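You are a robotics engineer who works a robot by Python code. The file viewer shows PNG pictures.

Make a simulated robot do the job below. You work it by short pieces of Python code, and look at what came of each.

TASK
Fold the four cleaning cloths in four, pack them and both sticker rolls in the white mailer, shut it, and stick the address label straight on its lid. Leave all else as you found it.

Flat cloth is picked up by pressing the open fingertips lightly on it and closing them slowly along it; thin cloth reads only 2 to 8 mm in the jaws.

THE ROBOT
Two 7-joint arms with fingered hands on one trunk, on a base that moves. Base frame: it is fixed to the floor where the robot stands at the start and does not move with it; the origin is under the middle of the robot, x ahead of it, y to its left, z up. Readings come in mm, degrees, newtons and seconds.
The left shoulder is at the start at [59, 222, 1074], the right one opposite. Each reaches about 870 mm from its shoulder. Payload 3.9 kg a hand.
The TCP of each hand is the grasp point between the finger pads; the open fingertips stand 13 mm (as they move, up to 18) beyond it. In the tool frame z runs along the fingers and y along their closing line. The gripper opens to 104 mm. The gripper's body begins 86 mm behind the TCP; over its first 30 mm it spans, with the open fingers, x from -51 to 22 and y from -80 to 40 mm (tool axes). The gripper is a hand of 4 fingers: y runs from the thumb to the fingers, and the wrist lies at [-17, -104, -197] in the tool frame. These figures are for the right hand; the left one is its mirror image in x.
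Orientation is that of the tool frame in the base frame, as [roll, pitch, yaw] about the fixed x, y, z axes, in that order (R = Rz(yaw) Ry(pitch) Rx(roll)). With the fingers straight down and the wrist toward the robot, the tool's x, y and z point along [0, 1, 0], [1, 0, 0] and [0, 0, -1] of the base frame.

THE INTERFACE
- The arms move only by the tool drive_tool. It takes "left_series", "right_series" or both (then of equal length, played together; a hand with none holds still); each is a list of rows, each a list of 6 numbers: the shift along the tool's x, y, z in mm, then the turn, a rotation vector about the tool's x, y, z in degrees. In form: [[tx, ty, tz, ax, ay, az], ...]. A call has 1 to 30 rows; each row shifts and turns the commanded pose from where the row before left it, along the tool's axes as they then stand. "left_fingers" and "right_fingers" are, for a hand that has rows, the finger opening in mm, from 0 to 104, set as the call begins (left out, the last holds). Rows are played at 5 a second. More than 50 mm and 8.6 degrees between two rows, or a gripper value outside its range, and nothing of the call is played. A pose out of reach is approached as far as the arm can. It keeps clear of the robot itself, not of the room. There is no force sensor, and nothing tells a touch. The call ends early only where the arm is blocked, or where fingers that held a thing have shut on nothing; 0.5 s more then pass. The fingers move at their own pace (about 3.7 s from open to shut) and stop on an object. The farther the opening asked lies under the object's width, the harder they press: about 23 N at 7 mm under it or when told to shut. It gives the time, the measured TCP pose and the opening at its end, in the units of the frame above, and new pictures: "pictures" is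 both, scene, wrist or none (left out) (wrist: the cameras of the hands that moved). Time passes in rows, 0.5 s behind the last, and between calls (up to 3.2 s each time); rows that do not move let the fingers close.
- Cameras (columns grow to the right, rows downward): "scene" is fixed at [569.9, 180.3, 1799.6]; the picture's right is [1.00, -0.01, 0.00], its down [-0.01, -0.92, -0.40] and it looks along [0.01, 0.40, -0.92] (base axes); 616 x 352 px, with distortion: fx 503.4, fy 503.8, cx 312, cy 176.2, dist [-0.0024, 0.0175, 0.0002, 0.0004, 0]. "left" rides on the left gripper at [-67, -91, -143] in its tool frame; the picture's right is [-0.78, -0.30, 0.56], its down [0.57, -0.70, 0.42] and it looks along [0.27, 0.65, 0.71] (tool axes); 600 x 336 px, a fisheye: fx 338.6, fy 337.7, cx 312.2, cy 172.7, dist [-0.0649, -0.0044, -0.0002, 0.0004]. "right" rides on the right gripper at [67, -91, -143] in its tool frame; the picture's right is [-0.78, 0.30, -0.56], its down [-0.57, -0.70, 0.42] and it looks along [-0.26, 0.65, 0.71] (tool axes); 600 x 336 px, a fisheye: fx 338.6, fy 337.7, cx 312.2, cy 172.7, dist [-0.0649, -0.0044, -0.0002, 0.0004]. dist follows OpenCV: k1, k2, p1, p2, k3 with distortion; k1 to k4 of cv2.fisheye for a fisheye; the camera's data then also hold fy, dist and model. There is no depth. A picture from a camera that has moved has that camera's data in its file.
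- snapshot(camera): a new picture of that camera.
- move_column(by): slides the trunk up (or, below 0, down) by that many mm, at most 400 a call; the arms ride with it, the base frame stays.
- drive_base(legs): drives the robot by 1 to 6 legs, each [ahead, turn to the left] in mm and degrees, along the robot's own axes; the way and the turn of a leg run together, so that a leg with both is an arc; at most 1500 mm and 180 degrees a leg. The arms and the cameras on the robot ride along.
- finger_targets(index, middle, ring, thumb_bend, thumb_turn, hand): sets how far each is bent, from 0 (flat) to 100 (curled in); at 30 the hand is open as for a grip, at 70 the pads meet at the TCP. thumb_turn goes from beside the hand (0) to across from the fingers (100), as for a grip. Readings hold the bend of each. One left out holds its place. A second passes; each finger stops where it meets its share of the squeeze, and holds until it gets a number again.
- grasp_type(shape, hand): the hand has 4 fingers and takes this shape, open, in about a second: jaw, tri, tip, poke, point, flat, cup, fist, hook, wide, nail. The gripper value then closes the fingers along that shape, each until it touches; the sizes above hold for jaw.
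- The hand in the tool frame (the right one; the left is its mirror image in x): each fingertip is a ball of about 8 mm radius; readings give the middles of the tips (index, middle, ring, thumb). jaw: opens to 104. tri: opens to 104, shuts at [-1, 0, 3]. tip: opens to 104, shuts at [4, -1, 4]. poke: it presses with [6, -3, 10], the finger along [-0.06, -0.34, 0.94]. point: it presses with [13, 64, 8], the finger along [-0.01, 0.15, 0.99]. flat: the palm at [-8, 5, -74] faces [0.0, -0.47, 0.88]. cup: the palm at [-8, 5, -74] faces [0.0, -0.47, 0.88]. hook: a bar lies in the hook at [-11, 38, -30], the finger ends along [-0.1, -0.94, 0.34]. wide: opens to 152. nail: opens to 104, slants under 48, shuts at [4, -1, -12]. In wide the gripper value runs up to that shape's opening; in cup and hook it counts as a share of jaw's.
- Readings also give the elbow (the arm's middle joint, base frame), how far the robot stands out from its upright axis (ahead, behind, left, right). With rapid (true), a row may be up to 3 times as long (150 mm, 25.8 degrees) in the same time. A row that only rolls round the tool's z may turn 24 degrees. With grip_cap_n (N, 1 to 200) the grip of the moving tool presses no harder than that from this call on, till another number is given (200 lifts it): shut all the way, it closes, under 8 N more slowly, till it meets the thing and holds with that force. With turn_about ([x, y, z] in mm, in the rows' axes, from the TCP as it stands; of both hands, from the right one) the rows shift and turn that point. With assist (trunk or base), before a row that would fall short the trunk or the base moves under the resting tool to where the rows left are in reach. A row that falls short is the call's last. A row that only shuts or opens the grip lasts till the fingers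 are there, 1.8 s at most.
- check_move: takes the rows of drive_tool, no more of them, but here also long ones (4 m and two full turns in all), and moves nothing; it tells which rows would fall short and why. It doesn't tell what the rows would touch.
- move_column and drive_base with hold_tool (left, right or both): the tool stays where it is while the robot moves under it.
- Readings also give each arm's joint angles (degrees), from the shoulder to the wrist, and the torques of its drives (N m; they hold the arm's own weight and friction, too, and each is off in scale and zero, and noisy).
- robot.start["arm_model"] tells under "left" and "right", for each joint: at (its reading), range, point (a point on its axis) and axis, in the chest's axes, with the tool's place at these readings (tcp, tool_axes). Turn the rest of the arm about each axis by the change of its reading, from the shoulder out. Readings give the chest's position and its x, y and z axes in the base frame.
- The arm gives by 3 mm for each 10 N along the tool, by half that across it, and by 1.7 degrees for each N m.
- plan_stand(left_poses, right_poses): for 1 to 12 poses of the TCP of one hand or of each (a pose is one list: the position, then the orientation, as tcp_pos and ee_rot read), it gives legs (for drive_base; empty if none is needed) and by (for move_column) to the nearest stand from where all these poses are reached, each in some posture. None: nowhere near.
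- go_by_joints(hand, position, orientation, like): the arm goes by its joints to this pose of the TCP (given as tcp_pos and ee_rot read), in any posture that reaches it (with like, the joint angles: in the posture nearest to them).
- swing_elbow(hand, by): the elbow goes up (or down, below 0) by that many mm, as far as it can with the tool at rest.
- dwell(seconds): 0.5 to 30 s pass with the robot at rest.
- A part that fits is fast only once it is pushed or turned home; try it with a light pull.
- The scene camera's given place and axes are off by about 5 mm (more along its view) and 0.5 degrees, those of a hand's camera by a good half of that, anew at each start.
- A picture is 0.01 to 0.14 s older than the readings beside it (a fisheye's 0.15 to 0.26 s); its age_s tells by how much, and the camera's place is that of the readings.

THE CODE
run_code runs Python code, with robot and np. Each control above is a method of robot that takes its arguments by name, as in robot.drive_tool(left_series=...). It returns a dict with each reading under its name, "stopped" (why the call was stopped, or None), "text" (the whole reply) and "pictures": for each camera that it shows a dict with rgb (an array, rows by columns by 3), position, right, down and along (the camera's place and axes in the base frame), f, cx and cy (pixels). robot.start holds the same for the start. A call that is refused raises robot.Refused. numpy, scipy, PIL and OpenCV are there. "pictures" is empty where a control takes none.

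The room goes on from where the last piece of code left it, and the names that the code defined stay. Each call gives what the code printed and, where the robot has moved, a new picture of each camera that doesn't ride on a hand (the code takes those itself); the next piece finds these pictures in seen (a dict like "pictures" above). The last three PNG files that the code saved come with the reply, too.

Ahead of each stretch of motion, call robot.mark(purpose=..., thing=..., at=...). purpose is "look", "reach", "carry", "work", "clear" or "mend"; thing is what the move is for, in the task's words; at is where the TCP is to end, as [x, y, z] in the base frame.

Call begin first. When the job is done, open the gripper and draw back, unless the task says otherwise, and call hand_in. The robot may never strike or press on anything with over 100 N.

Request:
begin()

```text
The code runs in /workdir/runs/start0.
clock: 0.0
left_tcp_pos: [337.2, 508.7, 1037.4]
left_ee_rot: [179.5, -0.2, 90.0]
left_finger_gap: 103.8
left_shape: jaw
left_bend: [30.0, 30.0, 30.0, 30.0, 98.0]
left_fingertips: [[-11.9, 58.2, 2.7], [10.9, 60.0, 4.7], [35.6, 60.0, 0.4], [0.2, -59.6, 1.5]]
left_joint angles: [-31.7, 64.2, 71.5, 128.6, 90.7, -95.6, 9.1]
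left_joint torques: [1.63, 10.11, 6.56, 0.88, -0.7, 0.76, 0.07]
left_elbow: [-25.1, 489.1, 994.0]
right_tcp_pos: [495.6, 95.5, 1045.0]
right_ee_rot: [180.0, -0.4, 89.8]
right_finger_gap: 103.7
right_shape: jaw
right_bend: [30.0, 30.0, 30.0, 30.0, 98.0]
right_fingertips: [[12.5, 59.3, 3.1], [-11.1, 60.7, 4.3], [-34.8, 58.0, -0.3], [0.0, -60.0, 1.1]]
right_joint angles: [103.5, 36.6, -63.2, 92.2, -107.6, 95.0, -104.4]
right_joint torques: [13.23, 5.74, 8.85, -1.92, -0.05, -0.23, -0.04]
right_elbow: [361.2, -260.0, 1190.9]
trunk travel left (down, up): [-523.0, 417.0]
robot x, y, heading: [2.0, -2.3, 0.3]
stands out: [570.0, 240.0, 560.0, 320.0]
chest position: [0.3, 0.1, 1070.8]
chest axes: [[1.0, 0.0, -0.0001], [0.0, 1.0, -0.0002], [0.0001, 0.0002, 1.0]]
at 0 s; pictures: scene
```

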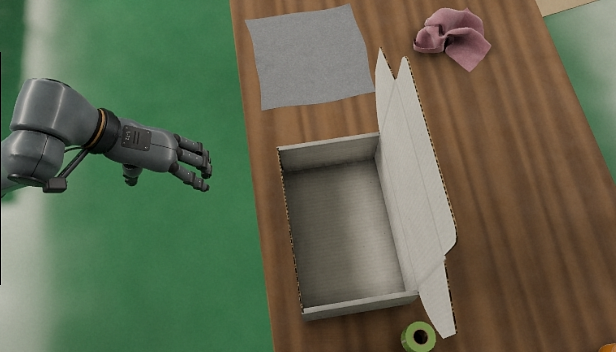

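```python
import numpy as np, cv2, json
from PIL import Image
print(robot.start.keys())
for k,v in robot.start.items():
    if k not in ('pictures',): print(k, v)
pics={}
for c in ['scene','left','right']:
    r=robot.snapshot(camera=c)
    p=r['pictures'][c]
    pics[c]=p
    print(c,{k:v for k,v in p.items() if k!='rgb'})
    Image.fromarray(p['rgb']).resize((p['rgb'].shape[1]*2,p['rgb'].shape[0]*2),Image.LANCZOS).save(f'{c}.png')
```

```text
dict_keys(['stopped', 'text', 'clock', 'left_tcp_pos', 'left_ee_rot', 'left_finger_gap', 'left_shape', 'left_bend', 'left_fingertips', 'left_joint angles', 'left_joint torques', 'left_elbow', 'right_tcp_pos', 'right_ee_rot', 'right_finger_gap', 'right_shape', 'right_bend', 'right_fingertips', 'right_joint angles', 'right_joint torques', 'right_elbow', 'trunk travel left (down, up)', 'robot x, y, heading', 'stands out', 'chest position', 'chest axes', 'pictures', 'arm_model'])
stopped None
text clock: 0.0
left_tcp_pos: [337.2, 508.7, 1037.4]
left_ee_rot: [179.5, -0.2, 90.0]
left_finger_gap: 103.8
left_shape: jaw
left_bend: [30.0, 30.0, 30.0, 30.0, 98.0]
left_fingertips: [[-11.9, 58.2, 2.7], [10.9, 60.0, 4.7], [35.6, 60.0, 0.4], [0.2, -59.6, 1.5]]
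left_joint angles: [-31.7, 64.2, 71.5, 128.6, 90.7, -95.6, 9.1]
left_joint torques: [1.63, 10.11, 6.56, 0.88, -0.7, 0.76, 0.07]
left_elbow: [-25.1, 489.1, 994.0]
right_tcp_pos: [495.6, 95.5, 1045.0]
right_ee_rot: [180.0, -0.4, 89.8]
right_finger_gap: 103.7
right_shape: jaw
right_bend: [30.0, 30.0, 30.0, 30.0, 98.0]
right_fingertips: [[12.5, 59.3, 3.1], [-11.1, 60.7, 4.3], [-34.8, 58.0, -0.3], [0.0, -60.0, 1.1]]
right_joint angles: [103.5, 36.6, -63.2, 92.2, -107.6, 95.0, -104.4]
right_joint torques: [13.23, 5.74, 8.85, -1.92, -0.05, -0.23, -0.04]
right_elbow: [361.2, -260.0, 1190.9]
trunk travel left (down, up): [-523.0, 417.0]
robot x, y, heading: [2.0, -2.3, 0.3]
stands out: [570.0, 240.0, 560.0, 320.0]
chest position: [0.3, 0.1, 1070.8]
chest axes: [[1.0, 0.0, -0.0001], [0.0, 1.0, -0.0002], [0.0001, 0.0002, 1.0]]
clock 0.0
left_tcp_pos [337.2, 508.7, 1037.4]
left_ee_rot [179.5, -0.2, 90.0]
left_finger_gap 103.8
left_shape jaw
left_bend [30.0, 30.0, 30.0, 30.0, 98.0]
left_fingertips [[-11.9, 58.2, 2.7], [10.9, 60.0, 4.7], [35.6, 60.0, 0.4], [0.2, -59.6, 1.5]]
left_joint angles [-31.7, 64.2, 71.5, 128.6, 90.7, -95.6, 9.1]
left_joint torques [1.63, 10.11, 6.56, 0.88, -0.7, 0.76, 0.07]
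left_elbow [-25.1, 489.1, 994.0]
right_tcp_pos [495.6, 95.5, 1045.0]
right_ee_rot [180.0, -0.4, 89.8]
right_finger_gap 103.7
right_shape jaw
right_bend [30.0, 30.0, 30.0, 30.0, 98.0]
right_fingertips [[12.5, 59.3, 3.1], [-11.1, 60.7, 4.3], [-34.8, 58.0, -0.3], [0.0, -60.0, 1.1]]
right_joint angles [103.5, 36.6, -63.2, 92.2, -107.6, 95.0, -104.4]
right_joint torques [13.23, 5.74, 8.85, -1.92, -0.05, -0.23, -0.04]
right_elbow [361.2, -260.0, 1190.9]
trunk travel left (down, up) [-523.0, 417.0]
robot x, y, heading [2.0, -2.3, 0.3]
stands out [570.0, 240.0, 560.0, 320.0]
chest position [0.3, 0.1, 1070.8]
chest axes [[1.0, 0.0, -0.0001], [0.0, 1.0, -0.0002], [0.0001, 0.0002, 1.0]]
arm_model {'left': {'at': [-31.71, 64.23, 71.47, 128.64, 90.66, -95.63, 9.11], 'range': [[-66.0, 170.0], [-23.0, 147.0], [-147.0, 147.0], [2.0, 144.0], [-164.0, 164.0], [-115.0, 115.0], [-172.0, 172.0]], 'point': [[69.9, 153.3, 0.1], [59.1, 221.9, 3.0], [28.0, 297.5, -26.2], [-25.6, 488.3, -76.8], [56.4, 500.4, 0.2], [230.9, 524.2, 162.9], [264.4, 524.4, 119.3]], 'axis': [[0.0, -0.9553, -0.2957], [0.8508, 0.1554, -0.502], [0.3582, -0.8706, 0.3374], [0.6844, -0.001, -0.7291], [-0.7197, 0.1593, -0.6758], [-0.1247, -0.9872, -0.0998], [-0.6092, -0.0033, 0.793]], 'slides': [False, False, False, False, False, False, False], 'tcp': [337.1, 508.2, -32.7], 'tool_axes': [[-0.0008, 1.0, 0.0035], [1.0, 0.0008, 0.0092], [0.0092, 0.0035, -1.0]]}, 'right': {'at': [103.49, 36.61, -63.15, 92.16, -107.6, 94.99, -104.36], 'range': [[-66.0, 170.0], [-23.0, 147.0], [-147.0, 147.0], [2.0, 144.0], [-164.0, 164.0], [-115.0, 115.0], [-172.0, 172.0]], 'point': [[69.9, -153.7, 0.0], [89.8, -215.8, 24.2], [169.4, -237.7, 51.0], [360.5, -260.4, 120.5], [404.1, -161.8, 154.6], [390.9, 77.0, 171.0], [424.0, 77.3, 127.1]], 'axis':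 [[0.0, -0.9554, 0.2953], [0.2334, -0.2872, -0.929], [0.9171, -0.2527, 0.3085], [-0.3543, -0.1611, 0.9212], [0.1483, 0.9629, 0.2254], [-0.773, 0.255, -0.5809], [0.6016, 0.004, -0.7988]], 'slides': [False, False, False, False, False, False, False], 'tcp': [495.4, 95.0, -25.4], 'tool_axes': [[0.0033, 1.0, 0.0076], [1.0, -0.0033, -0.0003], [-0.0002, 0.0076, -1.0]]}}
scene {'position': array([ 569.9,  180.3, 1799.6]), 'right': array([ 0.9999, -0.0136,  0.    ]), 'down': array([-0.0125, -0.9163, -0.4002]), 'along': array([ 0.0055,  0.4002, -0.9164]), 'f': 503.4, 'cx': 312.0, 'cy': 176.2, 'fy': 503.8, 'dist': array([-0.0024,  0.0175,  0.0002,  0.0004,  0.    ]), 'model': 'radial', 'age_s': 0.058}
left {'position': array([ 244.9,  441.6, 1180. ]), 'right': array([-0.2913, -0.7744, -0.5615]), 'down': array([-0.6979,  0.5735, -0.4289]), 'along': array([ 0.6543,  0.267 , -0.7075]), 'f': 338.6, 'cx': 312.2, 'cy': 172.7, 'fy': 337.7, 'dist': array([-0.0649, -0.0044, -0.0002,  0.0004]), 'model': 'fisheye', 'age_s': 0.213}
right {'position': array([ 406.7,  161.6, 1189.2]), 'right': array([ 0.2937, -0.7807,  0.5515]), 'down': array([-0.704 , -0.567 , -0.4276]), 'along': array([ 0.6466, -0.2627, -0.7163]), 'f': 338.6, 'cx': 312.2, 'cy': 172.7, 'fy': 337.7, 'dist': array([-0.0649, -0.0044, -0.0002,  0.0004]), 'model': 'fisheye', 'age_s': 0.243}
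at 0 s; pictures: scene.png, left.png, right.png
```

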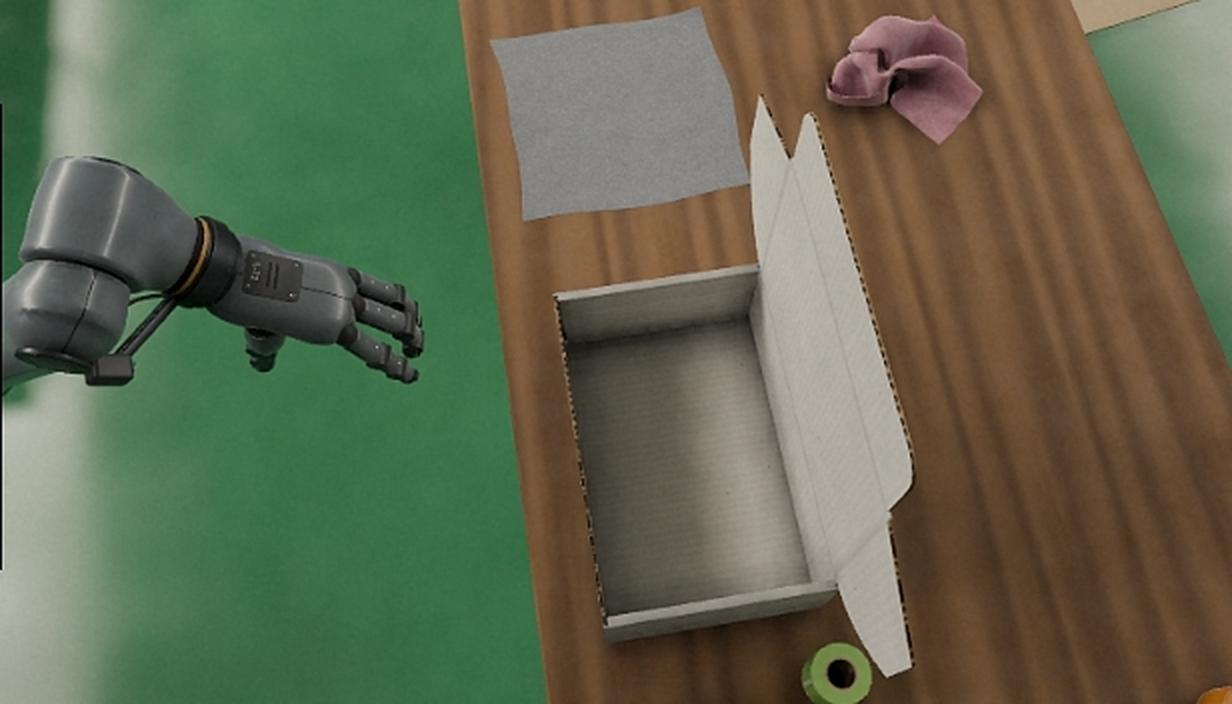

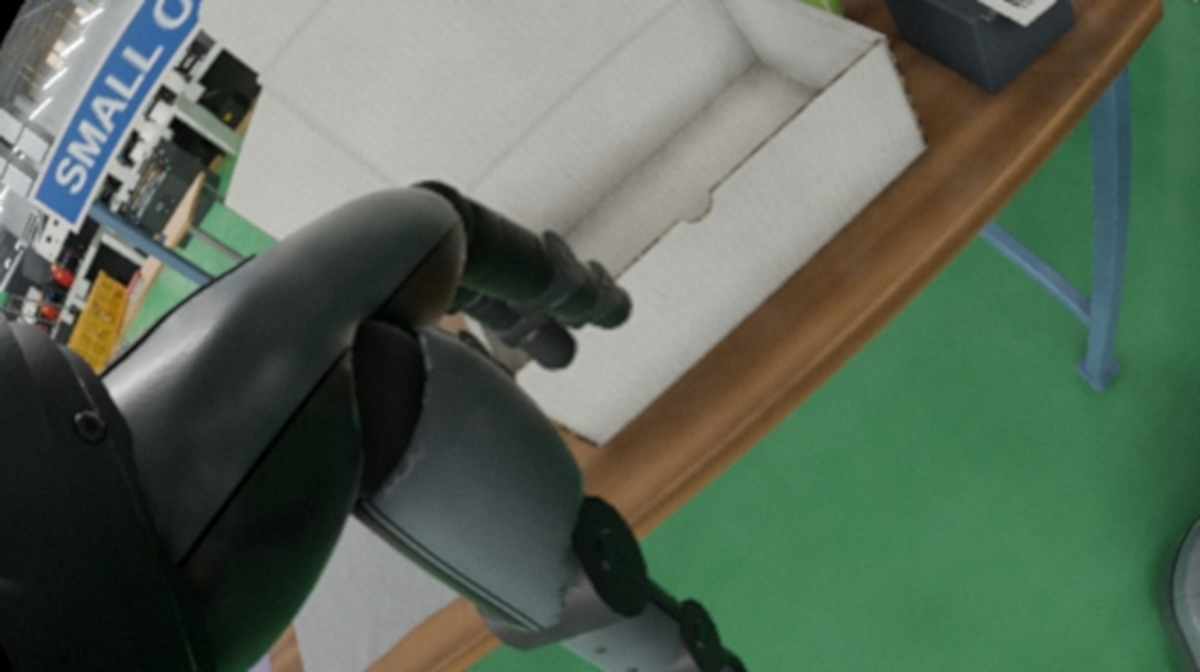

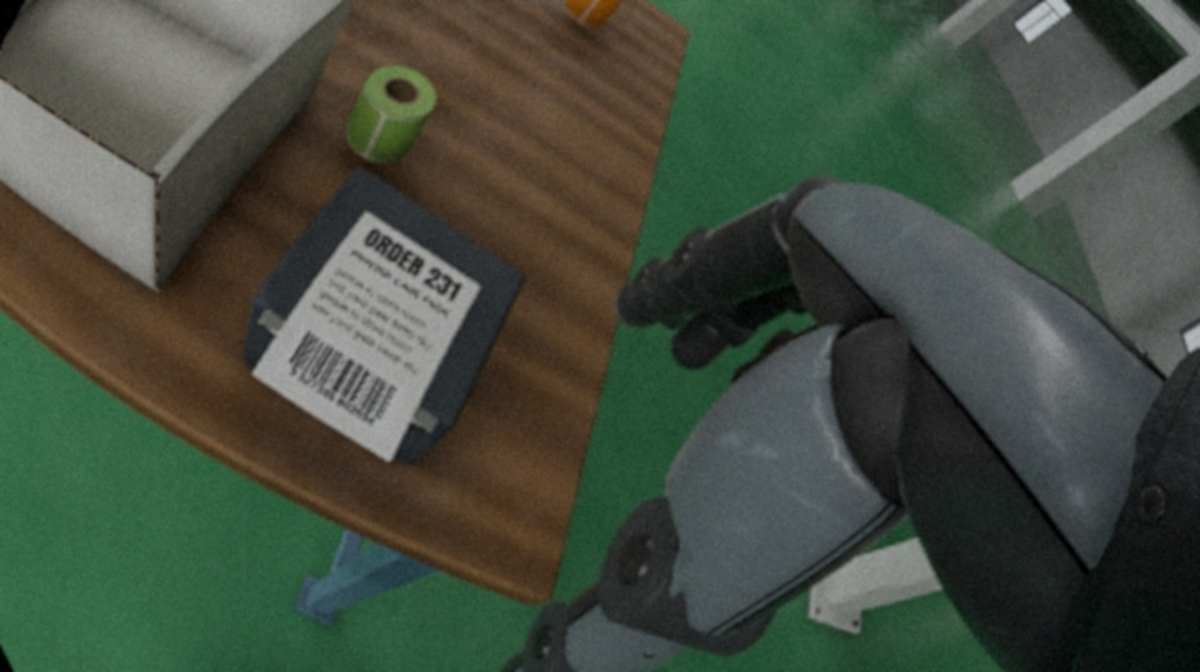

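```python
import os, pickle
from scipy.spatial.transform import Rotation as Rot
def cam_R(p): return np.array([p['right'],p['down'],p['along']])
def cam_K(p): return np.array([[p['f'],0,p['cx']],[0,p.get('fy',p['f']),p['cy']],[0,0,1.]])
def ray(p,uv):
    uv=np.array(uv,float).reshape(-1,1,2)
    if p['model']=='fisheye':
        xd=(uv[:,0,0]-p['cx'])/p['f']; yd=(uv[:,0,1]-p['cy'])/p['fy']
        td=np.hypot(xd,yd); k=p['dist']; th=td.copy()
        for _ in range(20):
            th=th-(th*(1+k[0]*th**2+k[1]*th**4+k[2]*th**6+k[3]*th**8)-td)/(1+3*k[0]*th**2+5*k[1]*th**4+7*k[2]*th**6+9*k[3]*th**8)
        s=np.sin(th)/np.maximum(td,1e-9)
        d=np.stack([xd*s,yd*s,np.cos(th)],1)
    else:
        n=cv2.undistortPoints(uv,cam_K(p),np.array(p['dist']))[:,0]
        d=np.c_[n,np.ones(len(n))]
    d=d@cam_R(p); d/=np.linalg.norm(d,axis=1,keepdims=True)
    return d
def proj(p,X):
    X=np.array(X,float).reshape(-1,3)
    c=(X-p['position'])@cam_R(p).T
    if p['model']=='fisheye':
        r=np.hypot(c[:,0],c[:,1]); th=np.arctan2(r,c[:,2]); k=p['dist']
        td=th*(1+k[0]*th**2+k[1]*th**4+k[2]*th**6+k[3]*th**8)
        s=td/np.maximum(r,1e-9)
        return np.stack([p['f']*c[:,0]*s+p['cx'],p['fy']*c[:,1]*s+p['cy']],1)
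    else:
        x=c[:,0]/c[:,2]; y=c[:,1]/c[:,2]; k=p['dist']; r2=x*x+y*y
        g=1+k[0]*r2+k[1]*r2**2+k[4]*r2**3
        xd=x*g+2*k[2]*x*y+k[3]*(r2+2*x*x); yd=y*g+k[2]*(r2+2*y*y)+2*k[3]*x*y
        return np.stack([p['f']*xd+p['cx'],p['fy']*yd+p['cy']],1)
def onz(p,uv,z):
    d=ray(p,uv); t=(z-p['position'][2])/d[:,2]
    return p['position']+d*t[:,None]
def tri(*obs):
    A=np.zeros((3,3)); b=np.zeros(3)
    for p,uv in obs:
        d=ray(p,uv)[0]; M=np.eye(3)-np.outer(d,d); A+=M; b+=M@p['position']
    X=np.linalg.solve(A,b)
    err=[np.round(proj(p,X)[0]-np.array(uv),1).tolist() for p,uv in obs]
    return np.round(X,1),err
def crop(p,box,name,s=4,gamma=1.0,grid=True):
    x0,y0,x1,y1=box
    im=p['rgb'][y0:y1,x0:x1].astype(np.float32)/255
    im=(np.clip(im,0,1)**gamma*255).astype(np.uint8)
    im=cv2.resize(im,None,fx=s,fy=s,interpolation=cv2.INTER_CUBIC)
    if grid:
        st=10 if (x1-x0)<160 else 20 if (x1-x0)<330 else 50
        for x in range((x0+st-1)//st*st,x1,st):
            X=int((x-x0+.5)*s); cv2.line(im,(X,0),(X,8),(255,255,0),1); cv2.putText(im,str(x),(X-10,20),0,0.35,(255,255,0),1)
        for y in range((y0+st-1)//st*st,y1,st):
            Y=int((y-y0+.5)*s); cv2.line(im,(0,Y),(8,Y),(255,255,0),1); cv2.putText(im,str(y),(10,Y+4),0,0.35,(255,255,0),1)
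    Image.fromarray(im).save(name)
    return im
S0,L0,R0=pics['scene'],pics['left'],pics['right']
np.set_printoptions(suppress=True,precision=1,linewidth=160)
# box front right top corner, bottom corner
print('FR top',tri((S0,(302.5,313)),(L0,(442,19.5)),(R0,(78,88))))
print('FR bot',tri((S0,(304,321)),(L0,(462.5,73.5)),(R0,(78.5,144))))
print('FL top',tri((S0,(277.5,148)),(L0,(256,188))))
print('roll top',tri((S0,(420,336.5)),(R0,(200,45))))
crop(S0,(260,120,470,352),'a.png',5,0.8)
crop(R0,(0,0,300,260),'b.png',4,0.7)
crop(L0,(220,0,600,260),'c.png',3,0.9)
```

```text
FR top (array([553.8, 310.1, 929.8]), [[-1.1, -0.7], [-2.0, -0.6], [1.7, 2.1]])
FR bot (array([555.1, 310.9, 825.4]), [[-0.8, -0.7], [-0.5, 0.0], [1.6, 0.3]])
FL top (array([510.2, 613.9, 931.6]), [[0.4, 2.6], [-4.0, 1.7]])
roll top (array([761.1, 274.2, 875.3]), [[-0.0, -0.1], [0.1, 0.1]])
at 0 s; pictures: a.png, b.png, c.png
```

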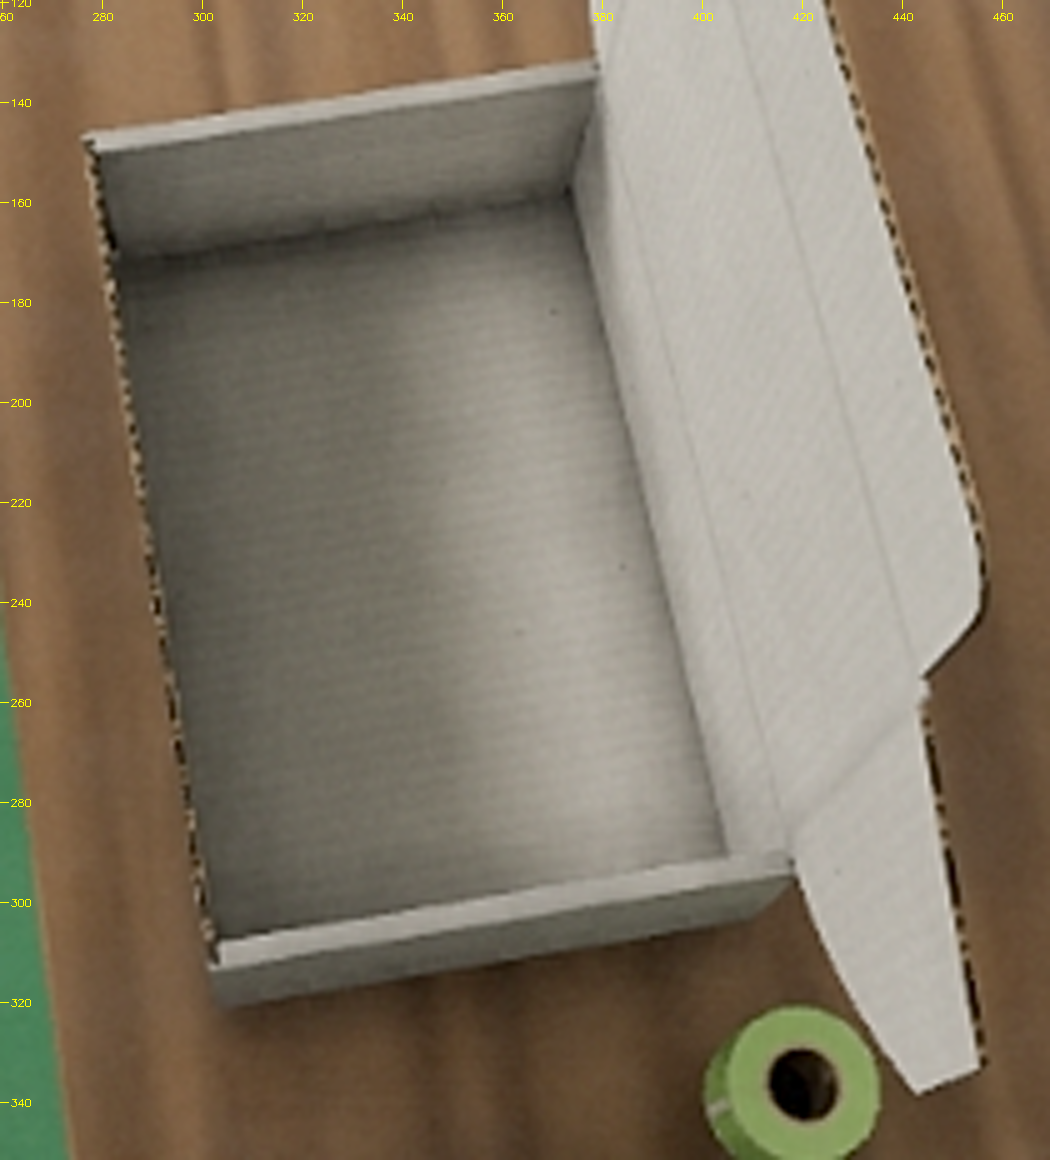

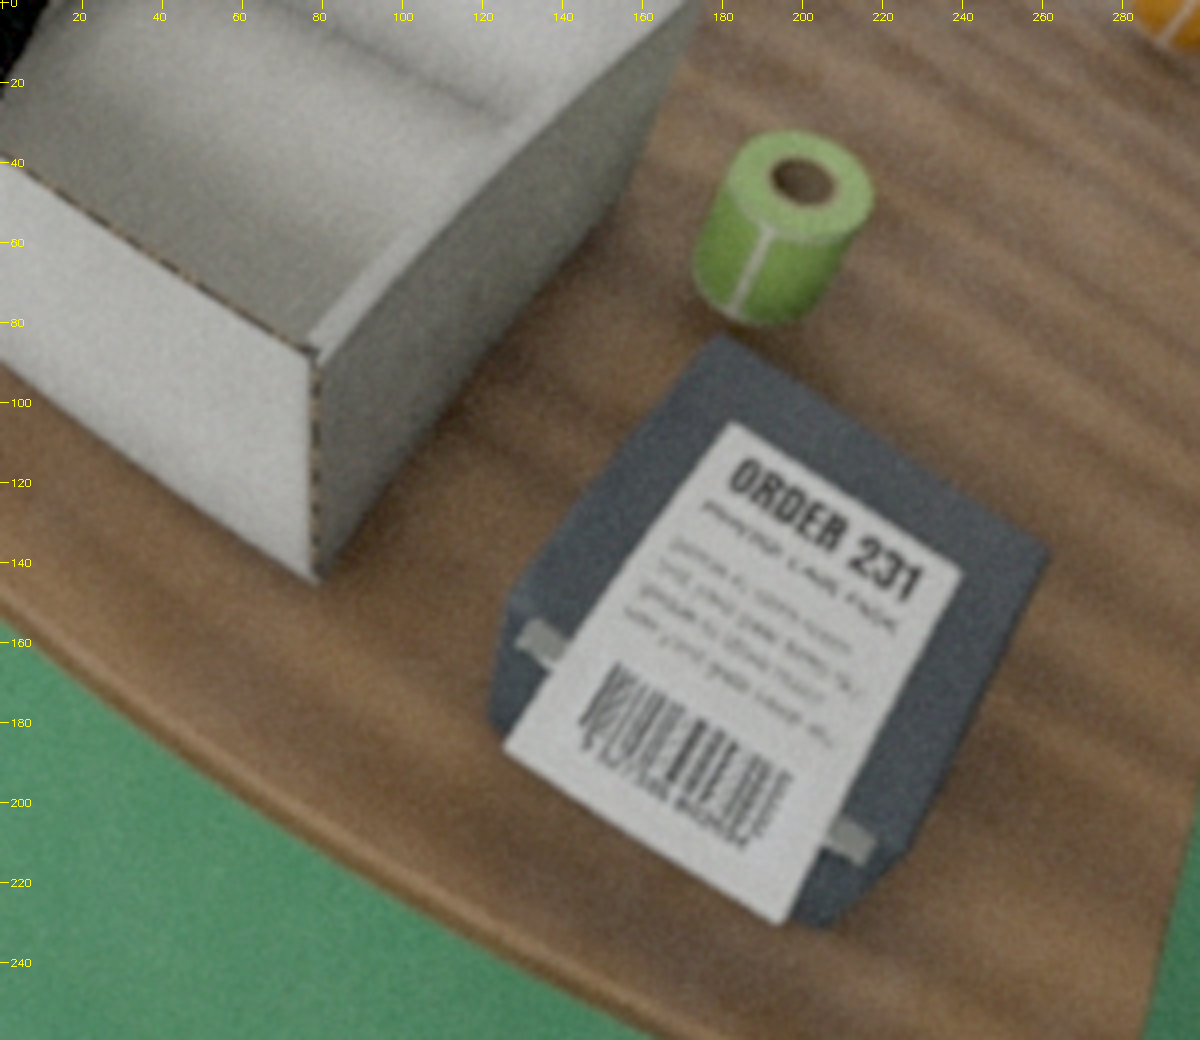

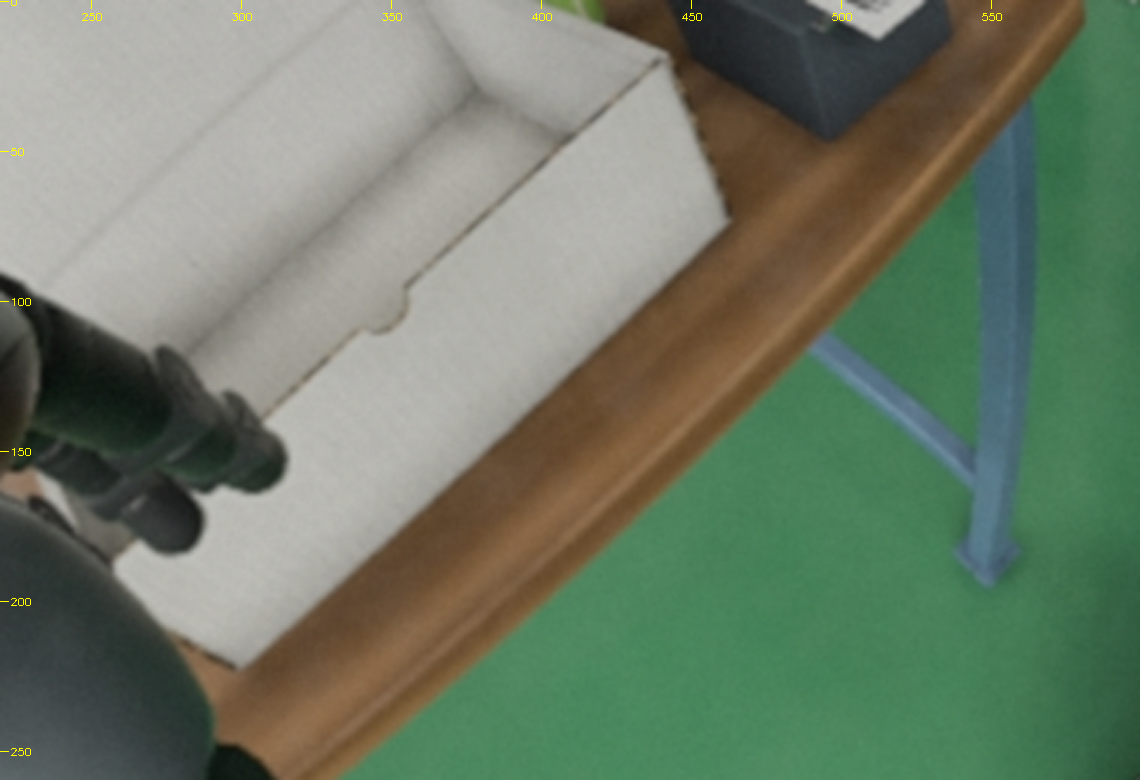

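```python
def topdown(p,z,xr,yr,s=1.0,name=None,gamma=0.8,step=50):
    # picture: up = +x (ahead), left = +y
    xs=np.arange(xr[1],xr[0],-1/s); ys=np.arange(yr[1],yr[0],-1/s)
    Y,X=np.meshgrid(ys,xs)
    P=np.stack([X.ravel(),Y.ravel(),np.full(X.size,z)],1)
    uv=proj(p,P).astype(np.float32)
    c=(P-p['position'])@p['along']
    uv[c<0]=-10
    im=cv2.remap(p['rgb'],uv[:,0].reshape(X.shape),uv[:,1].reshape(X.shape),cv2.INTER_CUBIC)
    im=((im/255.)**gamma*255).astype(np.uint8).copy()
    if step:
        for x in range(int(np.ceil(xr[0]/step))*step,int(xr[1]),step):
            r=int((xr[1]-x)*s); cv2.putText(im,str(x),(2,r+4),0,0.38,(255,255,0),1)
            for y in range(int(np.ceil(yr[0]/step))*step,int(yr[1]),step):
                cc=int((yr[1]-y)*s); cv2.drawMarker(im,(cc,r),(0,255,255),cv2.MARKER_CROSS,5,1)
        for y in range(int(np.ceil(yr[0]/step))*step,int(yr[1]),step):
            cc=int((yr[1]-y)*s); cv2.putText(im,str(y),(cc-12,12),0,0.38,(255,255,0),1)
    if name: Image.fromarray(im).save(name)
    return im
ZT=825
topdown(S0,ZT,(350,1250),(150,1150),1.2,'a.png')
topdown(R0,ZT,(400,1300),(-200,600),1.1,'b.png')
topdown(L0,ZT,(250,1250),(0,1600),0.8,'c.png',step=100)
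print(onz(S0,[(245,20),(351,4),(374,92),(262,110)],ZT))
print(onz(S0,[(229.5,0),(274,351),(535,0),(615,172)],ZT))
print(onz(S0,[(277,147),(379,132),(418.5,293.5),(302,313)],930))
```

```text
[[ 417.6 1024.4  825. ]
 [ 678.9 1070.9  825. ]
 [ 719.9  813.2  825. ]
 [ 465.9  769.2  825. ]]
[[ 376.5 1087.9  825. ]
 [ 501.2  257.3  825. ]
 [1137.3 1076.8  825. ]
 [1216.9  607.   825. ]]
[[508.3 622.6 930. ]
 [707.7 652.7 930. ]
 [754.3 338.8 930. ]
 [554.8 309.  930. ]]
at 0 s; pictures: a.png, b.png, c.png
```

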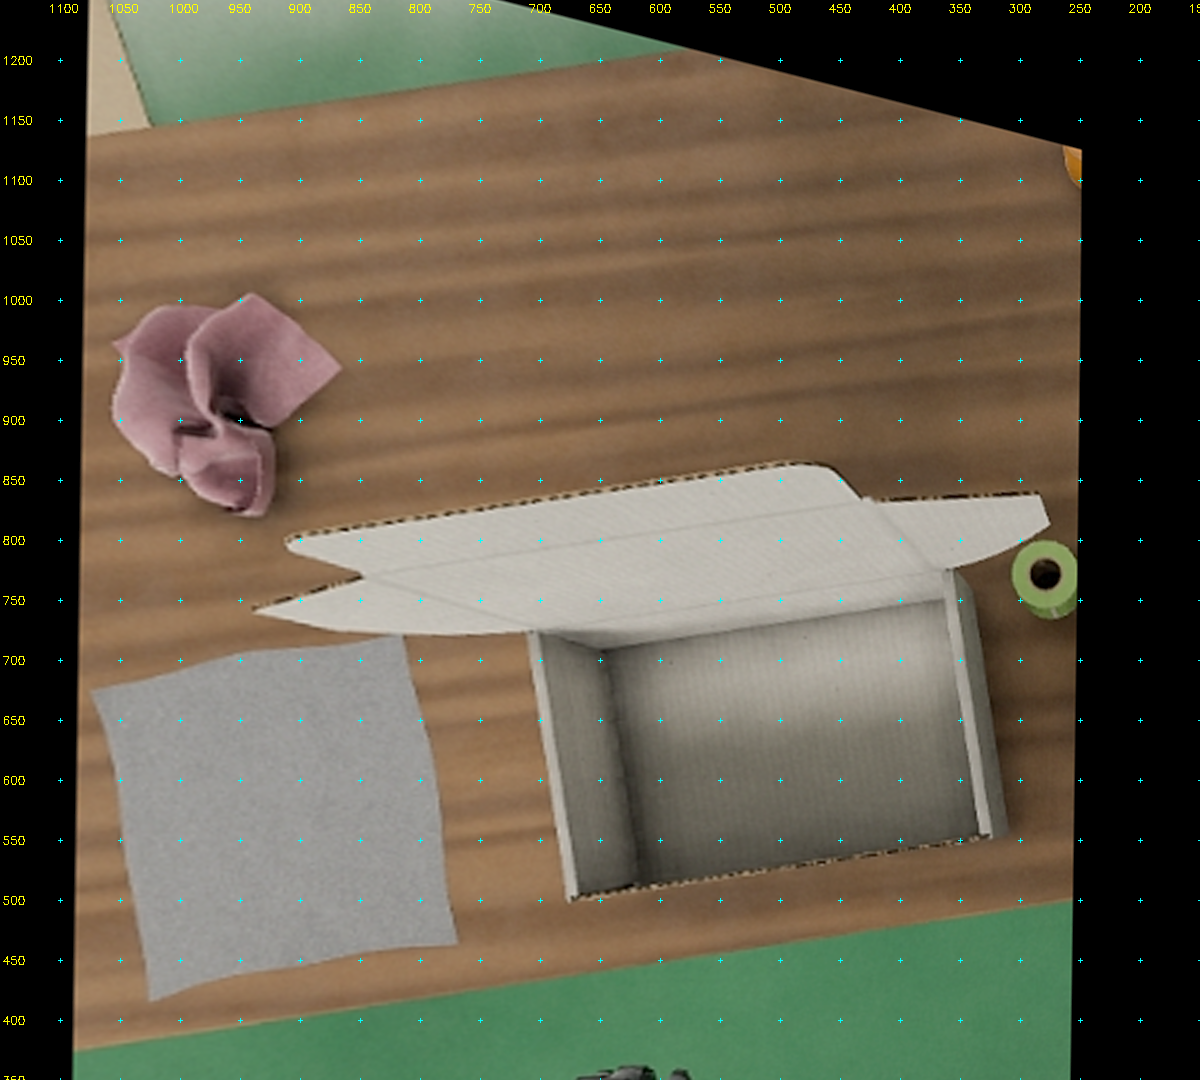

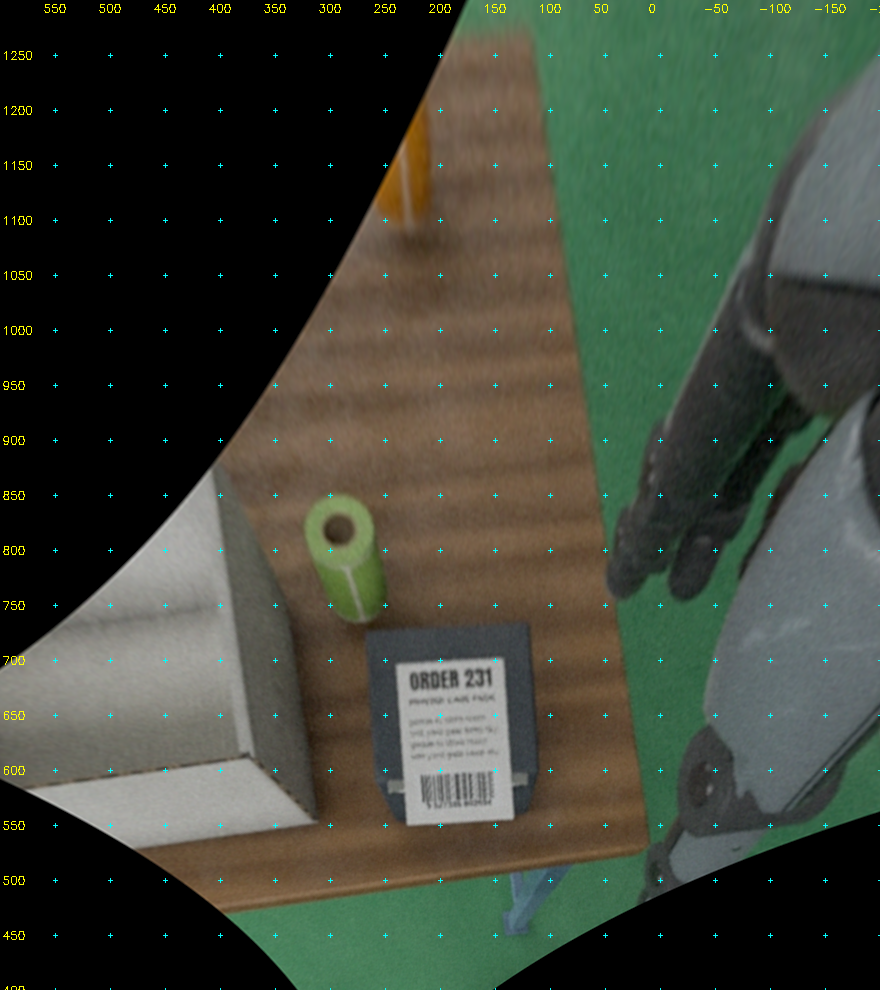

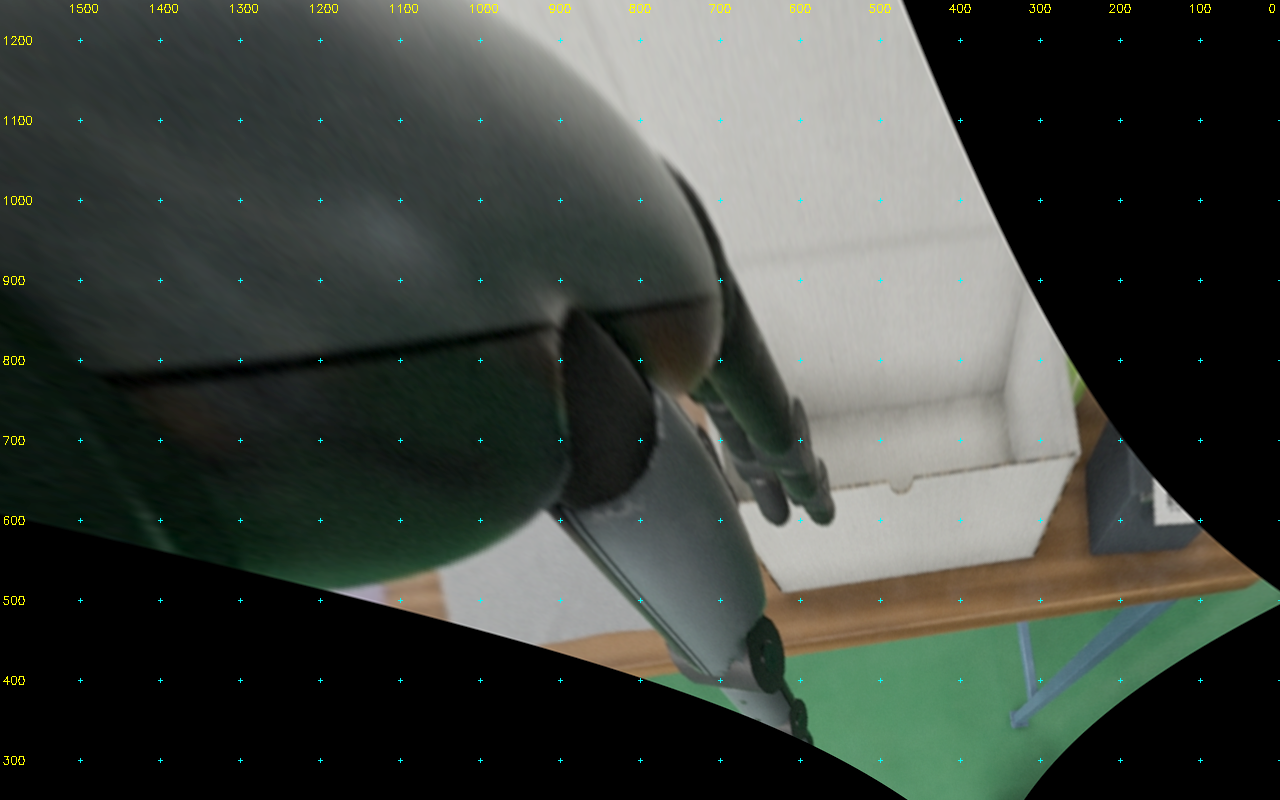

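```python
AM=robot.start['arm_model']
def rotm(ax,deg): 
    ax=np.array(ax,float); return Rot.from_rotvec(ax/np.linalg.norm(ax)*np.radians(deg)).as_matrix()
def fk(hand,q,full=False):
    m=AM[hand]; R=np.eye(3); t=np.zeros(3); pts=[]; axs=[]
    for i in range(7):
        p=np.array(m['point'][i]); a=np.array(m['axis'][i])
        pts.append(R@p+t); axs.append(R@a)
        Ri=rotm(a,q[i]-m['at'][i]); t=R@(p-Ri@p)+t; R=R@Ri
    P=R@np.array(m['tcp'])+t; T=R@np.array(m['tool_axes']).T
    return (P,T,np.array(pts),np.array(axs)) if full else (P,T)
def ik(hand,P,T,q0,it=200,w0=0.02):
    rng=np.array(AM[hand]['range']); q=np.array(q0,float); mid=rng.mean(1); half=(rng[:,1]-rng[:,0])/2
    for k in range(it):
        p,R,pts,axs=fk(hand,q,True)
        e=np.r_[(P-p)/200,Rot.from_matrix(T@R.T).as_rotvec()]
        J=np.array([np.r_[np.cross(axs[i],p-pts[i])/200,axs[i]] for i in range(7)]).T
        Jp=J.T@np.linalg.inv(J@J.T+1e-3*np.eye(6))
        g=-((q-mid)/half)**5*w0*5
        dq=Jp@e+(np.eye(7)-Jp@J)@g*(k<it-20)
        dq*=min(1,0.2/max(1e-9,np.abs(dq).max()))
        q=np.clip(q+np.degrees(dq),rng[:,0],rng[:,1])
    p,R=fk(hand,q)
    return q,np.linalg.norm(P-p),np.degrees(np.linalg.norm(Rot.from_matrix(T@R.T).as_rotvec()))
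TH=8.5
RT=rotm([0,0,1],TH)
def W(u,v,z): return RT@np.array([u,v,z],float)     # table frame -> base frame
def TB(X): return np.array(X,float)@RT               # base -> table frame
print('foot',tri((R0,(160,302)),(L0,(549,187))))
print('base rim',[onz(L0,[(587,300),(593,272),(590,330)],z) for z in (50,200,350)])
# lid points: left dust flap tip, lid front-left corner
print('lid FL corner',tri((S0,(395.5,80)),(L0,(130,40))))
print('flap tip',tri((S0,(381,47.5)),(L0,(113,102))))
for h in ('left','right'):
    P,T,pts,axs=fk(h,AM[h]['at'],True); print(pts, np.linalg.norm(pts[3]-pts[1]),np.linalg.norm(pts[5]-pts[3]))
crop(S0,(340,20,480,200),'a.png',6,1.3)
crop(L0,(60,0,300,150),'b.png',5,1.5)
crop(S0,(390,0,510,90),'c.png',9,0.8)
```

```text
foot (array([590. ,  58. , -21.3]), [[-0.1, -1.8], [1.4, 0.5]])
base rim [array([[154.8, 183.8,  50. ],
       [220.2, 118.1,  50. ],
       [ 53.9, 218.4,  50. ]]), array([[166.8, 218. , 200. ],
       [223.5, 161. , 200. ],
       [ 79.2, 248.1, 200. ]]), array([[178.7, 252.2, 350. ],
       [226.7, 204. , 350. ],
       [104.6, 277.7, 350. ]])]
lid FL corner (array([ 708.2,  637.6, 1130.2]), [[-0.1, -0.4], [0.4, -0.2]])
flap tip (array([ 696.5,  732.5, 1090.3]), [[-0.2, -0.6], [0.6, -0.3]])
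[[ 69.9 153.3   0.1]
 [ 59.1 221.9   3. ]
 [ 28.  297.5 -26.2]
 [-25.6 488.3 -76.8]
 [ 56.4 500.4   0.2]
 [230.9 524.2 162.9]
 [264.4 524.4 119.3]] 290.70791182903844 352.8982147872103
[[  69.9 -153.7    0. ]
 [  89.8 -215.8   24.2]
 [ 169.4 -237.7   51. ]
 [ 360.5 -260.4  120.5]
 [ 404.1 -161.8  154.6]
 [ 390.9   77.   171. ]
 [ 424.    77.3  127.1]] 290.7599353418555 342.5101020408011
at 0 s; pictures: a.png, b.png, c.png
```

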